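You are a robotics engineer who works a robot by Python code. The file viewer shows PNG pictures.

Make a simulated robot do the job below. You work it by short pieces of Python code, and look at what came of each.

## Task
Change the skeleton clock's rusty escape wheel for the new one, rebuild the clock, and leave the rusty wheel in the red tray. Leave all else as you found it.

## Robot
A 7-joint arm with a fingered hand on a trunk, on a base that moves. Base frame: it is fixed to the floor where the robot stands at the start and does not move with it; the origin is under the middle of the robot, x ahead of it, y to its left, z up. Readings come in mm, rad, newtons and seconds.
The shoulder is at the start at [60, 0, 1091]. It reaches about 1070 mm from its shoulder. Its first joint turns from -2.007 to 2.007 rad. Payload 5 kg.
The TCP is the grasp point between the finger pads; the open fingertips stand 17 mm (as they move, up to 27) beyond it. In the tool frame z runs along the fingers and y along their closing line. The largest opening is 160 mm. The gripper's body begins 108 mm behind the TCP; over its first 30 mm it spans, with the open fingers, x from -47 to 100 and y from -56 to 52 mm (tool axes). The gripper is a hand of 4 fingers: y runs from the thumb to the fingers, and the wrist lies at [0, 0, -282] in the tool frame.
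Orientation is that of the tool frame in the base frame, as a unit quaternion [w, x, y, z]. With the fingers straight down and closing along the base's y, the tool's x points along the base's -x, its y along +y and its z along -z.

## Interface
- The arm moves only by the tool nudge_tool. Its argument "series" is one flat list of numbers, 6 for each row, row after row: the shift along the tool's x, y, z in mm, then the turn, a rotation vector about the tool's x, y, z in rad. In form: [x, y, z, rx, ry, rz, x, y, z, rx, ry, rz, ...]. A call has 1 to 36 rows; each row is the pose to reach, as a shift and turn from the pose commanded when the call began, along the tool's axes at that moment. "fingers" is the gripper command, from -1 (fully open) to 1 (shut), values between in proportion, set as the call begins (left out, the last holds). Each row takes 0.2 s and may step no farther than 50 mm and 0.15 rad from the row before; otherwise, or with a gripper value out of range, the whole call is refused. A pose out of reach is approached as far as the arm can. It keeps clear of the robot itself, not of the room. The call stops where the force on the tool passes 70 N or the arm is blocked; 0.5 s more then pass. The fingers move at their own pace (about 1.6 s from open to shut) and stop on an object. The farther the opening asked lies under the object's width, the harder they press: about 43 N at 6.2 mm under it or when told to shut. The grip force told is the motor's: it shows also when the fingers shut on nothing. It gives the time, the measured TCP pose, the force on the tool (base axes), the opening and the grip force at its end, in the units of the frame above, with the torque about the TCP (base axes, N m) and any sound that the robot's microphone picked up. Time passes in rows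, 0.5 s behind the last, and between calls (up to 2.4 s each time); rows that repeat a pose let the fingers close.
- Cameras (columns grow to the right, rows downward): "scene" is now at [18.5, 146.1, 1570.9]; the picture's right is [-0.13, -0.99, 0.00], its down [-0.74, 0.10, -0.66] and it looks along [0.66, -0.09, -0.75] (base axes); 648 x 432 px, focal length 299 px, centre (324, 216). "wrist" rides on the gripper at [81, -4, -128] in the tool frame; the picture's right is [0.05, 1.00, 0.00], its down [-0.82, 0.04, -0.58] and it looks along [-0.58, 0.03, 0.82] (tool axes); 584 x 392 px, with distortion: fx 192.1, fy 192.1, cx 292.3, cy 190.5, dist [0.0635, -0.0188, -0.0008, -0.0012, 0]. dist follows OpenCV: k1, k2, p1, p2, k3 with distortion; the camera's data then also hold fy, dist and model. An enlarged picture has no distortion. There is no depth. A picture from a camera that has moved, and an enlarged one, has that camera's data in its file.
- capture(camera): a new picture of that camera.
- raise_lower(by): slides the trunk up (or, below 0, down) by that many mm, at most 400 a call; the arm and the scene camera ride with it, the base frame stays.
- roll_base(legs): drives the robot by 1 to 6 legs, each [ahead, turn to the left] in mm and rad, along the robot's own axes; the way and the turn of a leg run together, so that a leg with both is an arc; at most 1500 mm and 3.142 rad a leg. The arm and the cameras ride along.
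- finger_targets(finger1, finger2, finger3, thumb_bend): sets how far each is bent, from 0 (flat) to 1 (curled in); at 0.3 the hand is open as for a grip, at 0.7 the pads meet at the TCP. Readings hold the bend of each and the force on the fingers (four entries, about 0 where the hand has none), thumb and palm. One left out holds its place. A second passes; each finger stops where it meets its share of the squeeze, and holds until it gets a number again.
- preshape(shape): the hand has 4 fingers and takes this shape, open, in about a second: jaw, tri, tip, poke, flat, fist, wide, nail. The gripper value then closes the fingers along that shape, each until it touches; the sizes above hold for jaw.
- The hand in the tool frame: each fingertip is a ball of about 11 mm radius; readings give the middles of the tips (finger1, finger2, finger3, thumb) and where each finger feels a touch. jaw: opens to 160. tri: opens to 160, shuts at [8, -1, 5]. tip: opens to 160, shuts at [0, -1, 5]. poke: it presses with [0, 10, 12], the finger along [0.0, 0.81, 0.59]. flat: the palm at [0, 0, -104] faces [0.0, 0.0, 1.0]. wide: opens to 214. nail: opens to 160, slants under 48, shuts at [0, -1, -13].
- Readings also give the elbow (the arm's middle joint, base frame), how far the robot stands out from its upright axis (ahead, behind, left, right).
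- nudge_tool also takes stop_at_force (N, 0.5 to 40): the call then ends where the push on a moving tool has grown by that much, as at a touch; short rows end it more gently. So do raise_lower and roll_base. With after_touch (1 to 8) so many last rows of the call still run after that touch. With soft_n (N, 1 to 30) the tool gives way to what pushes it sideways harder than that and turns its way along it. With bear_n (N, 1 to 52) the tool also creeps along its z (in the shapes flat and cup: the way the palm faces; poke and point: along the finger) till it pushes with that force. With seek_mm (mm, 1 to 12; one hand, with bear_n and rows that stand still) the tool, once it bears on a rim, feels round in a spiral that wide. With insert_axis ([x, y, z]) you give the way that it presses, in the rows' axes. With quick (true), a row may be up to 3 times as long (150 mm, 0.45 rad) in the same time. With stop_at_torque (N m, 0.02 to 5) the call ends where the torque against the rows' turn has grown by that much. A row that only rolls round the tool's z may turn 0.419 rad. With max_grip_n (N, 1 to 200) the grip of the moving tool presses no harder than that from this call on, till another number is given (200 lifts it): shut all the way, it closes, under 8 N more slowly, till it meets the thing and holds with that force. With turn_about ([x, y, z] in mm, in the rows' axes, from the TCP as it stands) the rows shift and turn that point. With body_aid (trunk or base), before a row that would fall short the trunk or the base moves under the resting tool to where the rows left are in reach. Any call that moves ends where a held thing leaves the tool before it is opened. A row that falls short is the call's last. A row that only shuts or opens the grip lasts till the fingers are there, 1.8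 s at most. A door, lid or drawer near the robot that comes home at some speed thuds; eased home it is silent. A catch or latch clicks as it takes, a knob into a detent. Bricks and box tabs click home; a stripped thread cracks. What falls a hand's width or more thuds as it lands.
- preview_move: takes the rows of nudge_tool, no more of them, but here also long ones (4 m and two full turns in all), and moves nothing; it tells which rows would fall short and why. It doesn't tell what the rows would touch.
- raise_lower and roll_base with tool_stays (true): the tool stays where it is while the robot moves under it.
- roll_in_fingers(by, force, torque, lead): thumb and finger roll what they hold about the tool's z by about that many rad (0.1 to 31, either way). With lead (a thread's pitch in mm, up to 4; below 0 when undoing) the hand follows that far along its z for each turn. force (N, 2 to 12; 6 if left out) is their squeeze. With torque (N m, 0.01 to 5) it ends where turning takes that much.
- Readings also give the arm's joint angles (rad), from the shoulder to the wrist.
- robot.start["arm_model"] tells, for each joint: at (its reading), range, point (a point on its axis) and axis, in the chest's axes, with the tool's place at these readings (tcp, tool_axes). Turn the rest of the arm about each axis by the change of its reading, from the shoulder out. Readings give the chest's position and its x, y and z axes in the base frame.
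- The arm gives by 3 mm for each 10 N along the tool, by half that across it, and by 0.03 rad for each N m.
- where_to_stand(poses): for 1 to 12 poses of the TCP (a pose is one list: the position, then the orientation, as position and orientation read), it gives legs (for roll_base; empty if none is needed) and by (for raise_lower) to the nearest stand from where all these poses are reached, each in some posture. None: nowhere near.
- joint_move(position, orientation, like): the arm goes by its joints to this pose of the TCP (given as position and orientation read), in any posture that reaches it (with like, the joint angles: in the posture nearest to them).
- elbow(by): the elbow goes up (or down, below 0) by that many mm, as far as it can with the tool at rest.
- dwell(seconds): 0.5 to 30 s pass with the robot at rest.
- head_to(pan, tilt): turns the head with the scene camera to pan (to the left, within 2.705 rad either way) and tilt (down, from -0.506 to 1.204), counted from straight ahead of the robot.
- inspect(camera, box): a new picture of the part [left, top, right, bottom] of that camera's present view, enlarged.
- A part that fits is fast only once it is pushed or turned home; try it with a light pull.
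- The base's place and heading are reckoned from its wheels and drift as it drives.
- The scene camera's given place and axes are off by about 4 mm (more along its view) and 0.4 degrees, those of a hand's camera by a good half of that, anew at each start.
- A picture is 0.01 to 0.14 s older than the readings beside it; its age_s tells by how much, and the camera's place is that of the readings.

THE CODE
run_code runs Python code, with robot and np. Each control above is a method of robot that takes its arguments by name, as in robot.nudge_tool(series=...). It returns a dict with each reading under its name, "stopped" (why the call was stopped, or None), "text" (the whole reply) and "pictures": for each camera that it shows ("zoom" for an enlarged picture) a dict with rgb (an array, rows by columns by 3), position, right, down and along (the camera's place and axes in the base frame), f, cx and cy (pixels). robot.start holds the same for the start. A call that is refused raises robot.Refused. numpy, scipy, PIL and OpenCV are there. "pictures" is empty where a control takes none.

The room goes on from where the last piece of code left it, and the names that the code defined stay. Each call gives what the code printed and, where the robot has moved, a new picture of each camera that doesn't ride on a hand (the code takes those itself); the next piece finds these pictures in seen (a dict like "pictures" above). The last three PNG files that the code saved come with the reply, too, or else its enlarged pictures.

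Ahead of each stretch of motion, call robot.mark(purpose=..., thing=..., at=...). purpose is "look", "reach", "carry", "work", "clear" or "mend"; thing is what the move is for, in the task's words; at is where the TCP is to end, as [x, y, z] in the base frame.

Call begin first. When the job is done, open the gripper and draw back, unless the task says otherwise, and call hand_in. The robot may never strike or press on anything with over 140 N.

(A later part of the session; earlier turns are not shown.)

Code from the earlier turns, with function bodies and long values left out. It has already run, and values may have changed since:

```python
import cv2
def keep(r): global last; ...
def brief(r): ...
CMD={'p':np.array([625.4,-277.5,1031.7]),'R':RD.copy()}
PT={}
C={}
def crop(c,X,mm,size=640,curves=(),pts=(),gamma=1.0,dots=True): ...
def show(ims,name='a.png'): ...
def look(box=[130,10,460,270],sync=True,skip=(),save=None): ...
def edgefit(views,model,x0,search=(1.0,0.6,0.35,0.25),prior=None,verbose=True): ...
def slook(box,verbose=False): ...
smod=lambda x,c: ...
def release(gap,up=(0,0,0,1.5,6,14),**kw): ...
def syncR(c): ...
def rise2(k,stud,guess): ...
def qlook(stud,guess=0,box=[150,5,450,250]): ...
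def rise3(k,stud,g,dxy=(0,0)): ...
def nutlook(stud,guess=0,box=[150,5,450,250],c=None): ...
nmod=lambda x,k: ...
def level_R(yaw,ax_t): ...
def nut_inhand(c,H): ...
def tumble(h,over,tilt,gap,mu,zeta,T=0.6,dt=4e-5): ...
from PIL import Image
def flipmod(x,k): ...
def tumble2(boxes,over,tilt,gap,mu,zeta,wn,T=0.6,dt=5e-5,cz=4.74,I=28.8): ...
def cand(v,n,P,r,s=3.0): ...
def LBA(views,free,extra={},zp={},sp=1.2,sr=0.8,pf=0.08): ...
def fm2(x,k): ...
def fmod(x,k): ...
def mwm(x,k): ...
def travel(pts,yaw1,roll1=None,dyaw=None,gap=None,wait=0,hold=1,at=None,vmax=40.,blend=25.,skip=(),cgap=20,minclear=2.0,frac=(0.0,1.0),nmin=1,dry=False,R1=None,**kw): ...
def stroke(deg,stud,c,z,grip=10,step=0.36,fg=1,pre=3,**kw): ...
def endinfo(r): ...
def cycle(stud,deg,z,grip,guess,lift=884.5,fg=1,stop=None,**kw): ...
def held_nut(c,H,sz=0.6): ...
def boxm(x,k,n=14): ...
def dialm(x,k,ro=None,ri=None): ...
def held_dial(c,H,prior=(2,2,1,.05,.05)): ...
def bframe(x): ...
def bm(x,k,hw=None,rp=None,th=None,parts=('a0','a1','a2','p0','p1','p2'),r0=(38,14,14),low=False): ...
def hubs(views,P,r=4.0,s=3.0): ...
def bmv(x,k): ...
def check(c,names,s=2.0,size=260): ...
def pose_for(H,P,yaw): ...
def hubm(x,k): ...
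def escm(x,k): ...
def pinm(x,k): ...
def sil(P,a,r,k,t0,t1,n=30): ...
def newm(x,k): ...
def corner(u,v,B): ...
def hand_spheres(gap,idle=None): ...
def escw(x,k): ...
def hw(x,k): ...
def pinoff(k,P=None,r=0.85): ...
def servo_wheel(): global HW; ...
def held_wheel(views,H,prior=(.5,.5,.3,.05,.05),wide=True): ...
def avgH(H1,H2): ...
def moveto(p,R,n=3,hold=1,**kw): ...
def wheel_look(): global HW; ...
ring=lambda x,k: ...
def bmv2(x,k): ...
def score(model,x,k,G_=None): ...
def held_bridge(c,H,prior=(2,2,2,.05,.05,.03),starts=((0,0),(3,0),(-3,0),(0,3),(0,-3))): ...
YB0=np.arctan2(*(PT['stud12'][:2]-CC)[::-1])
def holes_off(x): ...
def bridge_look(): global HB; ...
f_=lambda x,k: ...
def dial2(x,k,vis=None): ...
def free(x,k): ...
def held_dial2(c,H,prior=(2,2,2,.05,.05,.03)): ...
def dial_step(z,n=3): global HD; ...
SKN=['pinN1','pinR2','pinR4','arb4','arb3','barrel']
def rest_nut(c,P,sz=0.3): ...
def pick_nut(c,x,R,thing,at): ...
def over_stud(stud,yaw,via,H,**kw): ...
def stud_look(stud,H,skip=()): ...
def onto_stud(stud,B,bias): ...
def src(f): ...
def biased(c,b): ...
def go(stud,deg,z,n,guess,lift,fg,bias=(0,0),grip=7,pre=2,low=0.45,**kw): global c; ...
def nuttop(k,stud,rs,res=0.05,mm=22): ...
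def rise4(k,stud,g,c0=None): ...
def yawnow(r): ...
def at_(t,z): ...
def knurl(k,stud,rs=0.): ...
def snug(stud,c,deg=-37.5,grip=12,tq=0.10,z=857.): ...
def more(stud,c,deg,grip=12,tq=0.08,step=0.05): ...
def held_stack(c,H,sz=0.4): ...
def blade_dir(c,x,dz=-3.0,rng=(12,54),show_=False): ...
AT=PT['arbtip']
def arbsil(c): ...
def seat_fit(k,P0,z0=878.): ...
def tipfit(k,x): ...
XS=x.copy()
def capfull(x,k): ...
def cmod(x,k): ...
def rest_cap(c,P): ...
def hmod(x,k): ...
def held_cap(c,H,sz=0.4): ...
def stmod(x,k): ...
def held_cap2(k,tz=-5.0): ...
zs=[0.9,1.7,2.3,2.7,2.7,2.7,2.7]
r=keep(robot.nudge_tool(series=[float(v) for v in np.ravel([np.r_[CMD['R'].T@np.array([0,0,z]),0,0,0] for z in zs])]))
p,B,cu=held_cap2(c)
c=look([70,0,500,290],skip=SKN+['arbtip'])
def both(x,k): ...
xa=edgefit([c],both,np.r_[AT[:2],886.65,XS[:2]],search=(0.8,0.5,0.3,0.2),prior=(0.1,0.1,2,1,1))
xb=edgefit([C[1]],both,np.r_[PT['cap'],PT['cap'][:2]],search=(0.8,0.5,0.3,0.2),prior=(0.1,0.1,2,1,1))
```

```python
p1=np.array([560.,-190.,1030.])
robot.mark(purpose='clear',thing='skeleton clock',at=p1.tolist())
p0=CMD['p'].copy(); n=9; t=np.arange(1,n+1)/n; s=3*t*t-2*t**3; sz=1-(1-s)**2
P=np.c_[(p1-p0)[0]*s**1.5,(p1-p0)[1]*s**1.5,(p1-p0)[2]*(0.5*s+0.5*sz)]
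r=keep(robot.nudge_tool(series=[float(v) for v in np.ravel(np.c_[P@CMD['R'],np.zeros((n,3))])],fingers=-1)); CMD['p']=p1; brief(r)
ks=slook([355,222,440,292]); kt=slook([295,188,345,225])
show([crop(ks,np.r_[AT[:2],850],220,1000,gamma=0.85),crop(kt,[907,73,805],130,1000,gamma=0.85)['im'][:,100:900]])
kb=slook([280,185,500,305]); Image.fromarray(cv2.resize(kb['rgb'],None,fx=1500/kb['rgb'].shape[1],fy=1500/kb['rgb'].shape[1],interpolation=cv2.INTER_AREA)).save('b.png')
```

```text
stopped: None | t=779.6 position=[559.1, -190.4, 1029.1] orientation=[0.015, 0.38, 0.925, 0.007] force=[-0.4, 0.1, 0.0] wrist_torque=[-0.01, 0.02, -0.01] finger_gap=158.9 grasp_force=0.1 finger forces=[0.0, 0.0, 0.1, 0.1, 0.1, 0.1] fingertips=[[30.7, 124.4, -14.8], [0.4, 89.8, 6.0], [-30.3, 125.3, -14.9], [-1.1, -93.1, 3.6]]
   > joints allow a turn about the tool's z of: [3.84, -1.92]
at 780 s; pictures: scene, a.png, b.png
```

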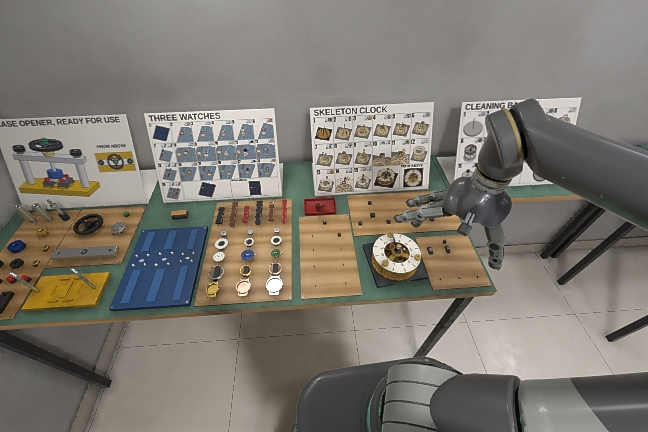

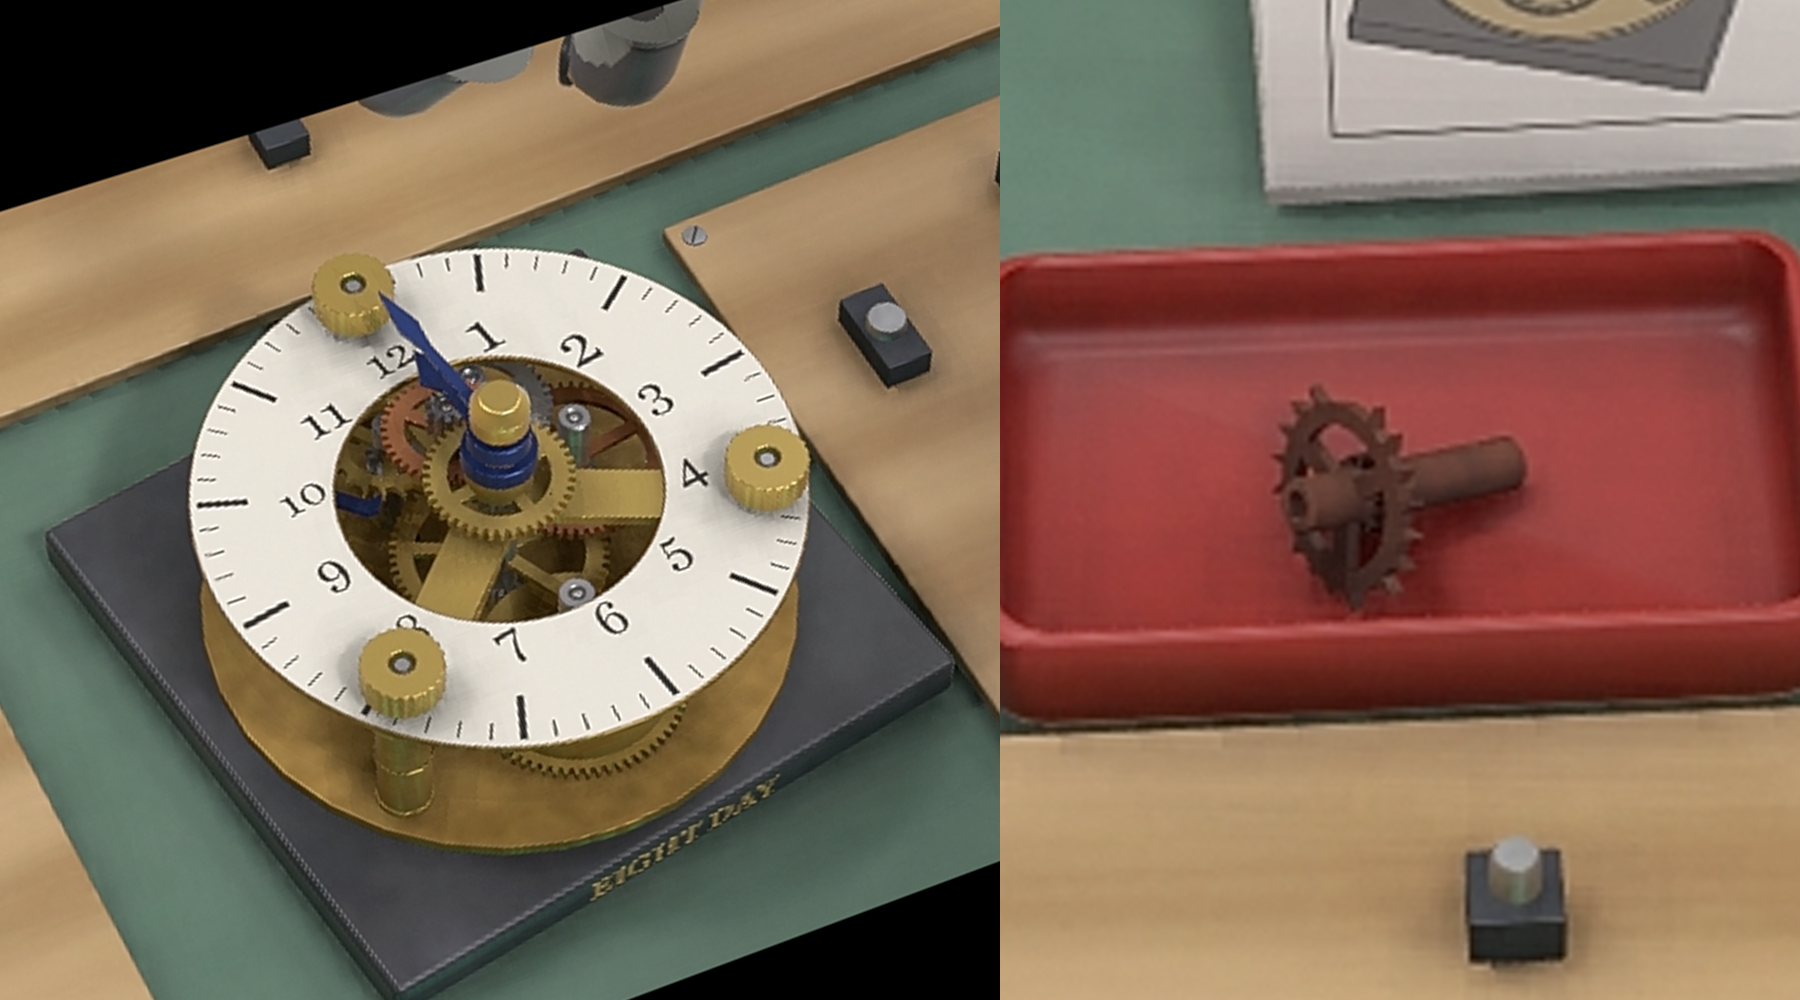

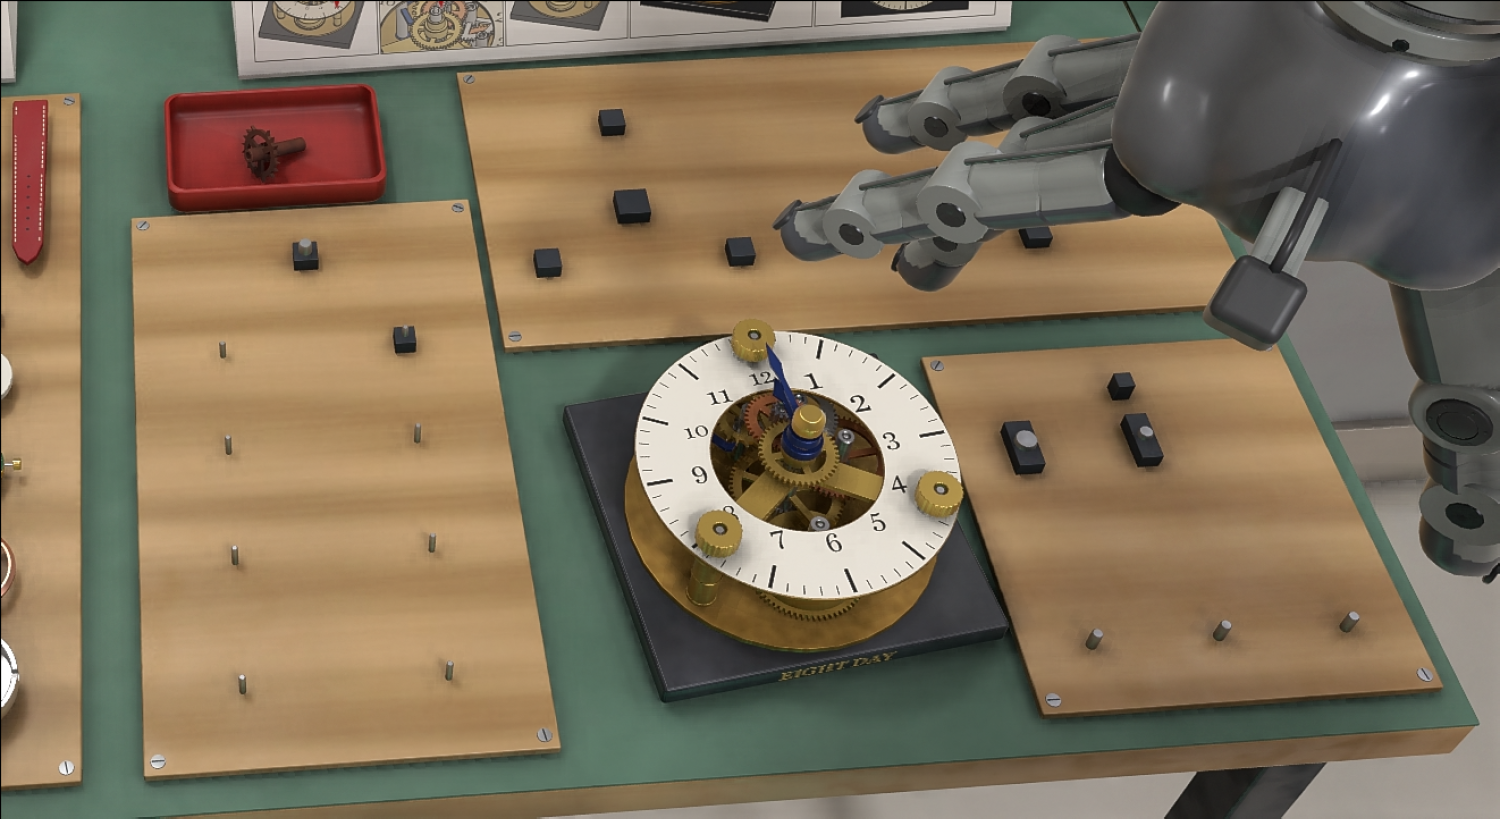

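```python
c=look([150,20,450,300],skip=SKN+['arbtip'])
# cap height from three directions at once
def capz(x,k): return capfull(np.r_[x[:3],4.47,8.35,6.4,6.52],k)
xc=edgefit([c,ks,C[221]],capz,np.r_[AT[:2],886.65],search=(0.8,0.5,0.35),prior=(1,1,1)); print('cap top',xc.round(2),'start',PT['cap'][2])
def line(z,L): return np.array([np.r_[AT[:2]+s*np.array([np.cos(YB0),np.sin(YB0)]),z] for s in np.arange(8,L,1.5)])
a=crop(c,np.r_[AT[0]+15,AT[1],866],110,850,[line(873.2,49),line(866.5,34)],gamma=0.85); b=crop(ks,np.r_[AT[0]+15,AT[1],866],110,850,[line(873.2,49),line(866.5,34)],gamma=0.85)
show([a,b])
s0=robot.start['pictures']['scene']; s1=robot.capture(camera='scene')['pictures']['scene']
Image.fromarray(cv2.resize(np.vstack([s0['rgb'],s1['rgb']]),None,fx=1.6,fy=1.6,interpolation=cv2.INTER_CUBIC)).save('b.png')
```

```text
view 225 dv [-1.04  0.07  0.04  0.43 -0.19 -0.96] {'sA_FL': 0.6, 'sA_FR': 0.4, 'pinN2': 0.2, 'pinN3': 0.1, 'minpeg': 0.4, 'hourpeg': 0.5, 'stud4': 0.7, 'stud8': 0.3, 'stud12': 1.0}
tool [ 559.52 -189.86 1027.76] cmd [ 560. -190. 1030.] rot err mrad [1.4 1.9 1.2]
edgefit [ 656.734 -119.533  886.378] inliers 374 of 483
cap top [ 656.73 -119.53  886.38] start 886.6530196722091
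at 780 s; pictures: a.png, b.png
```

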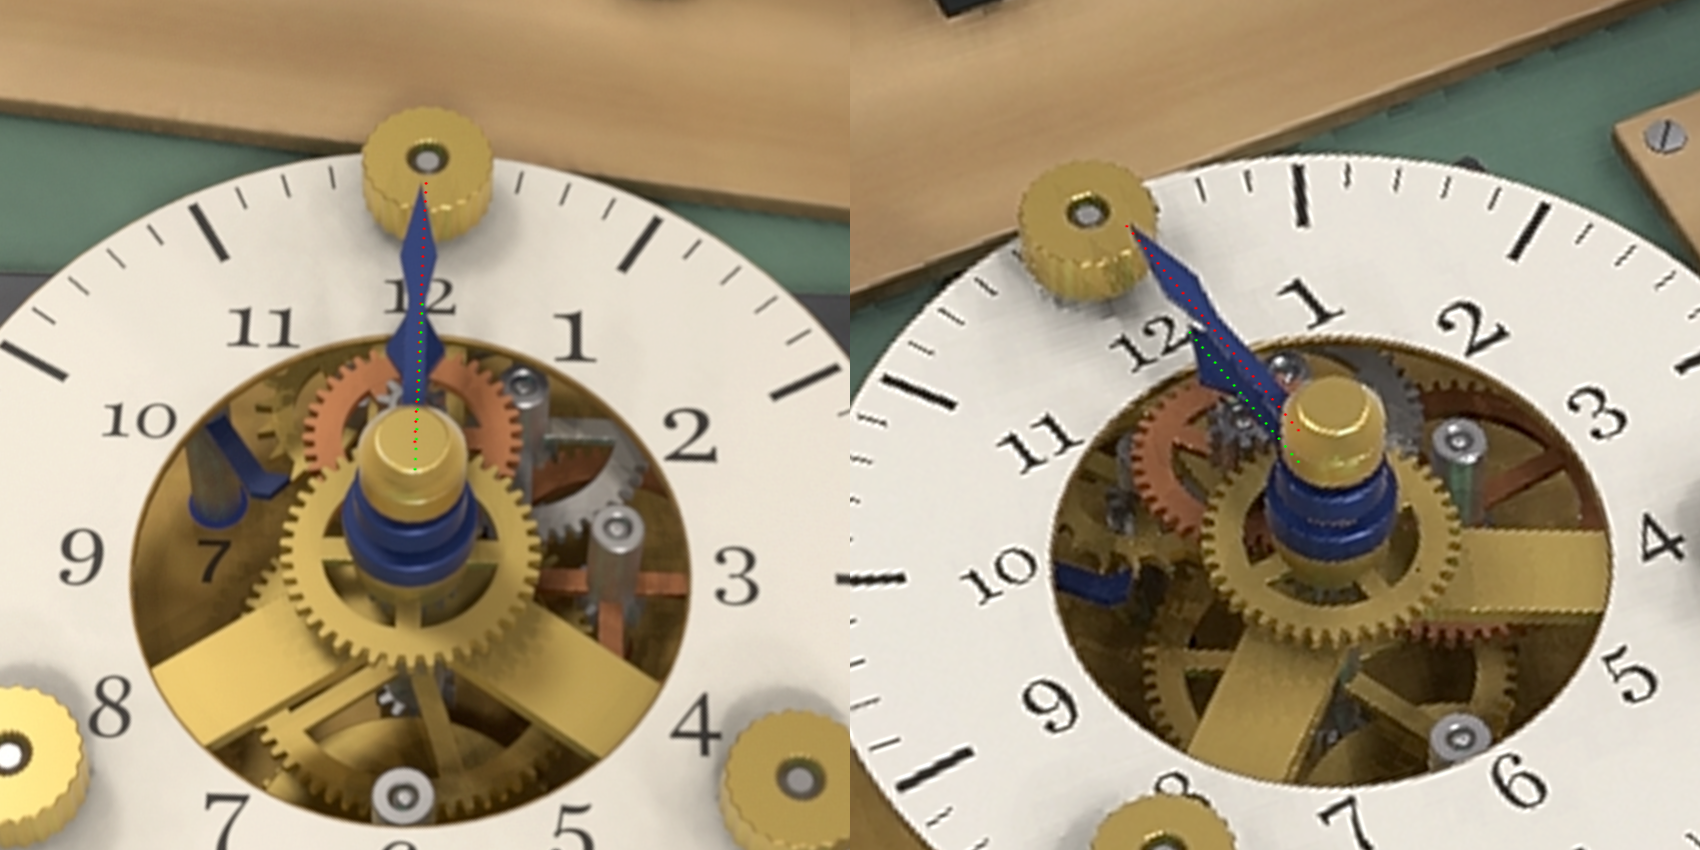

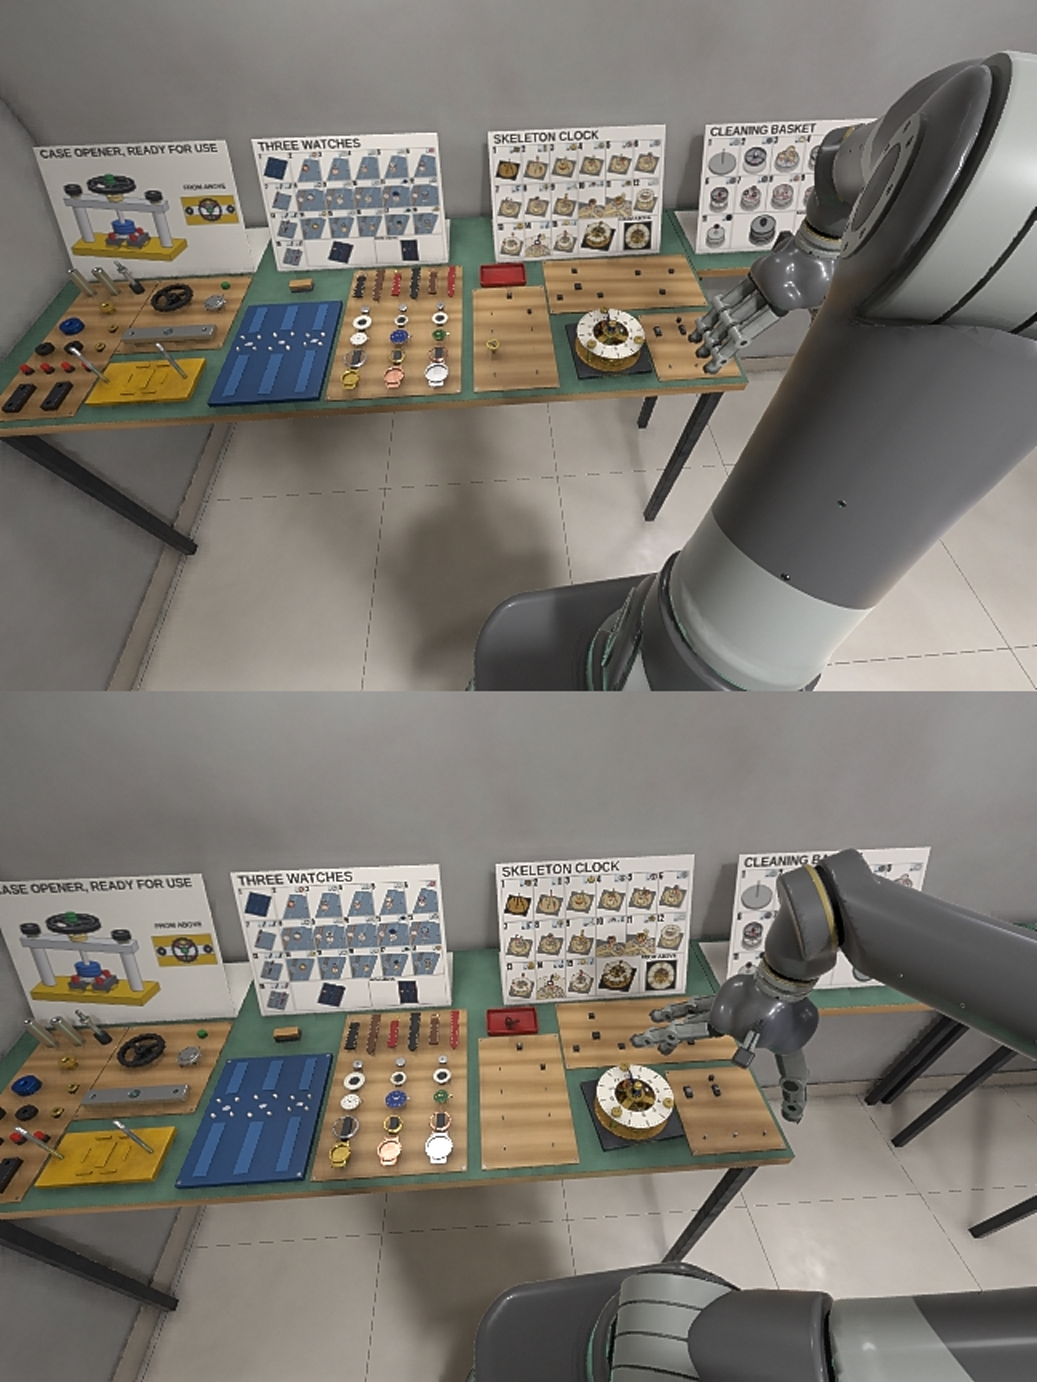

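Request:
hand_in()

```text
Handed in.
```

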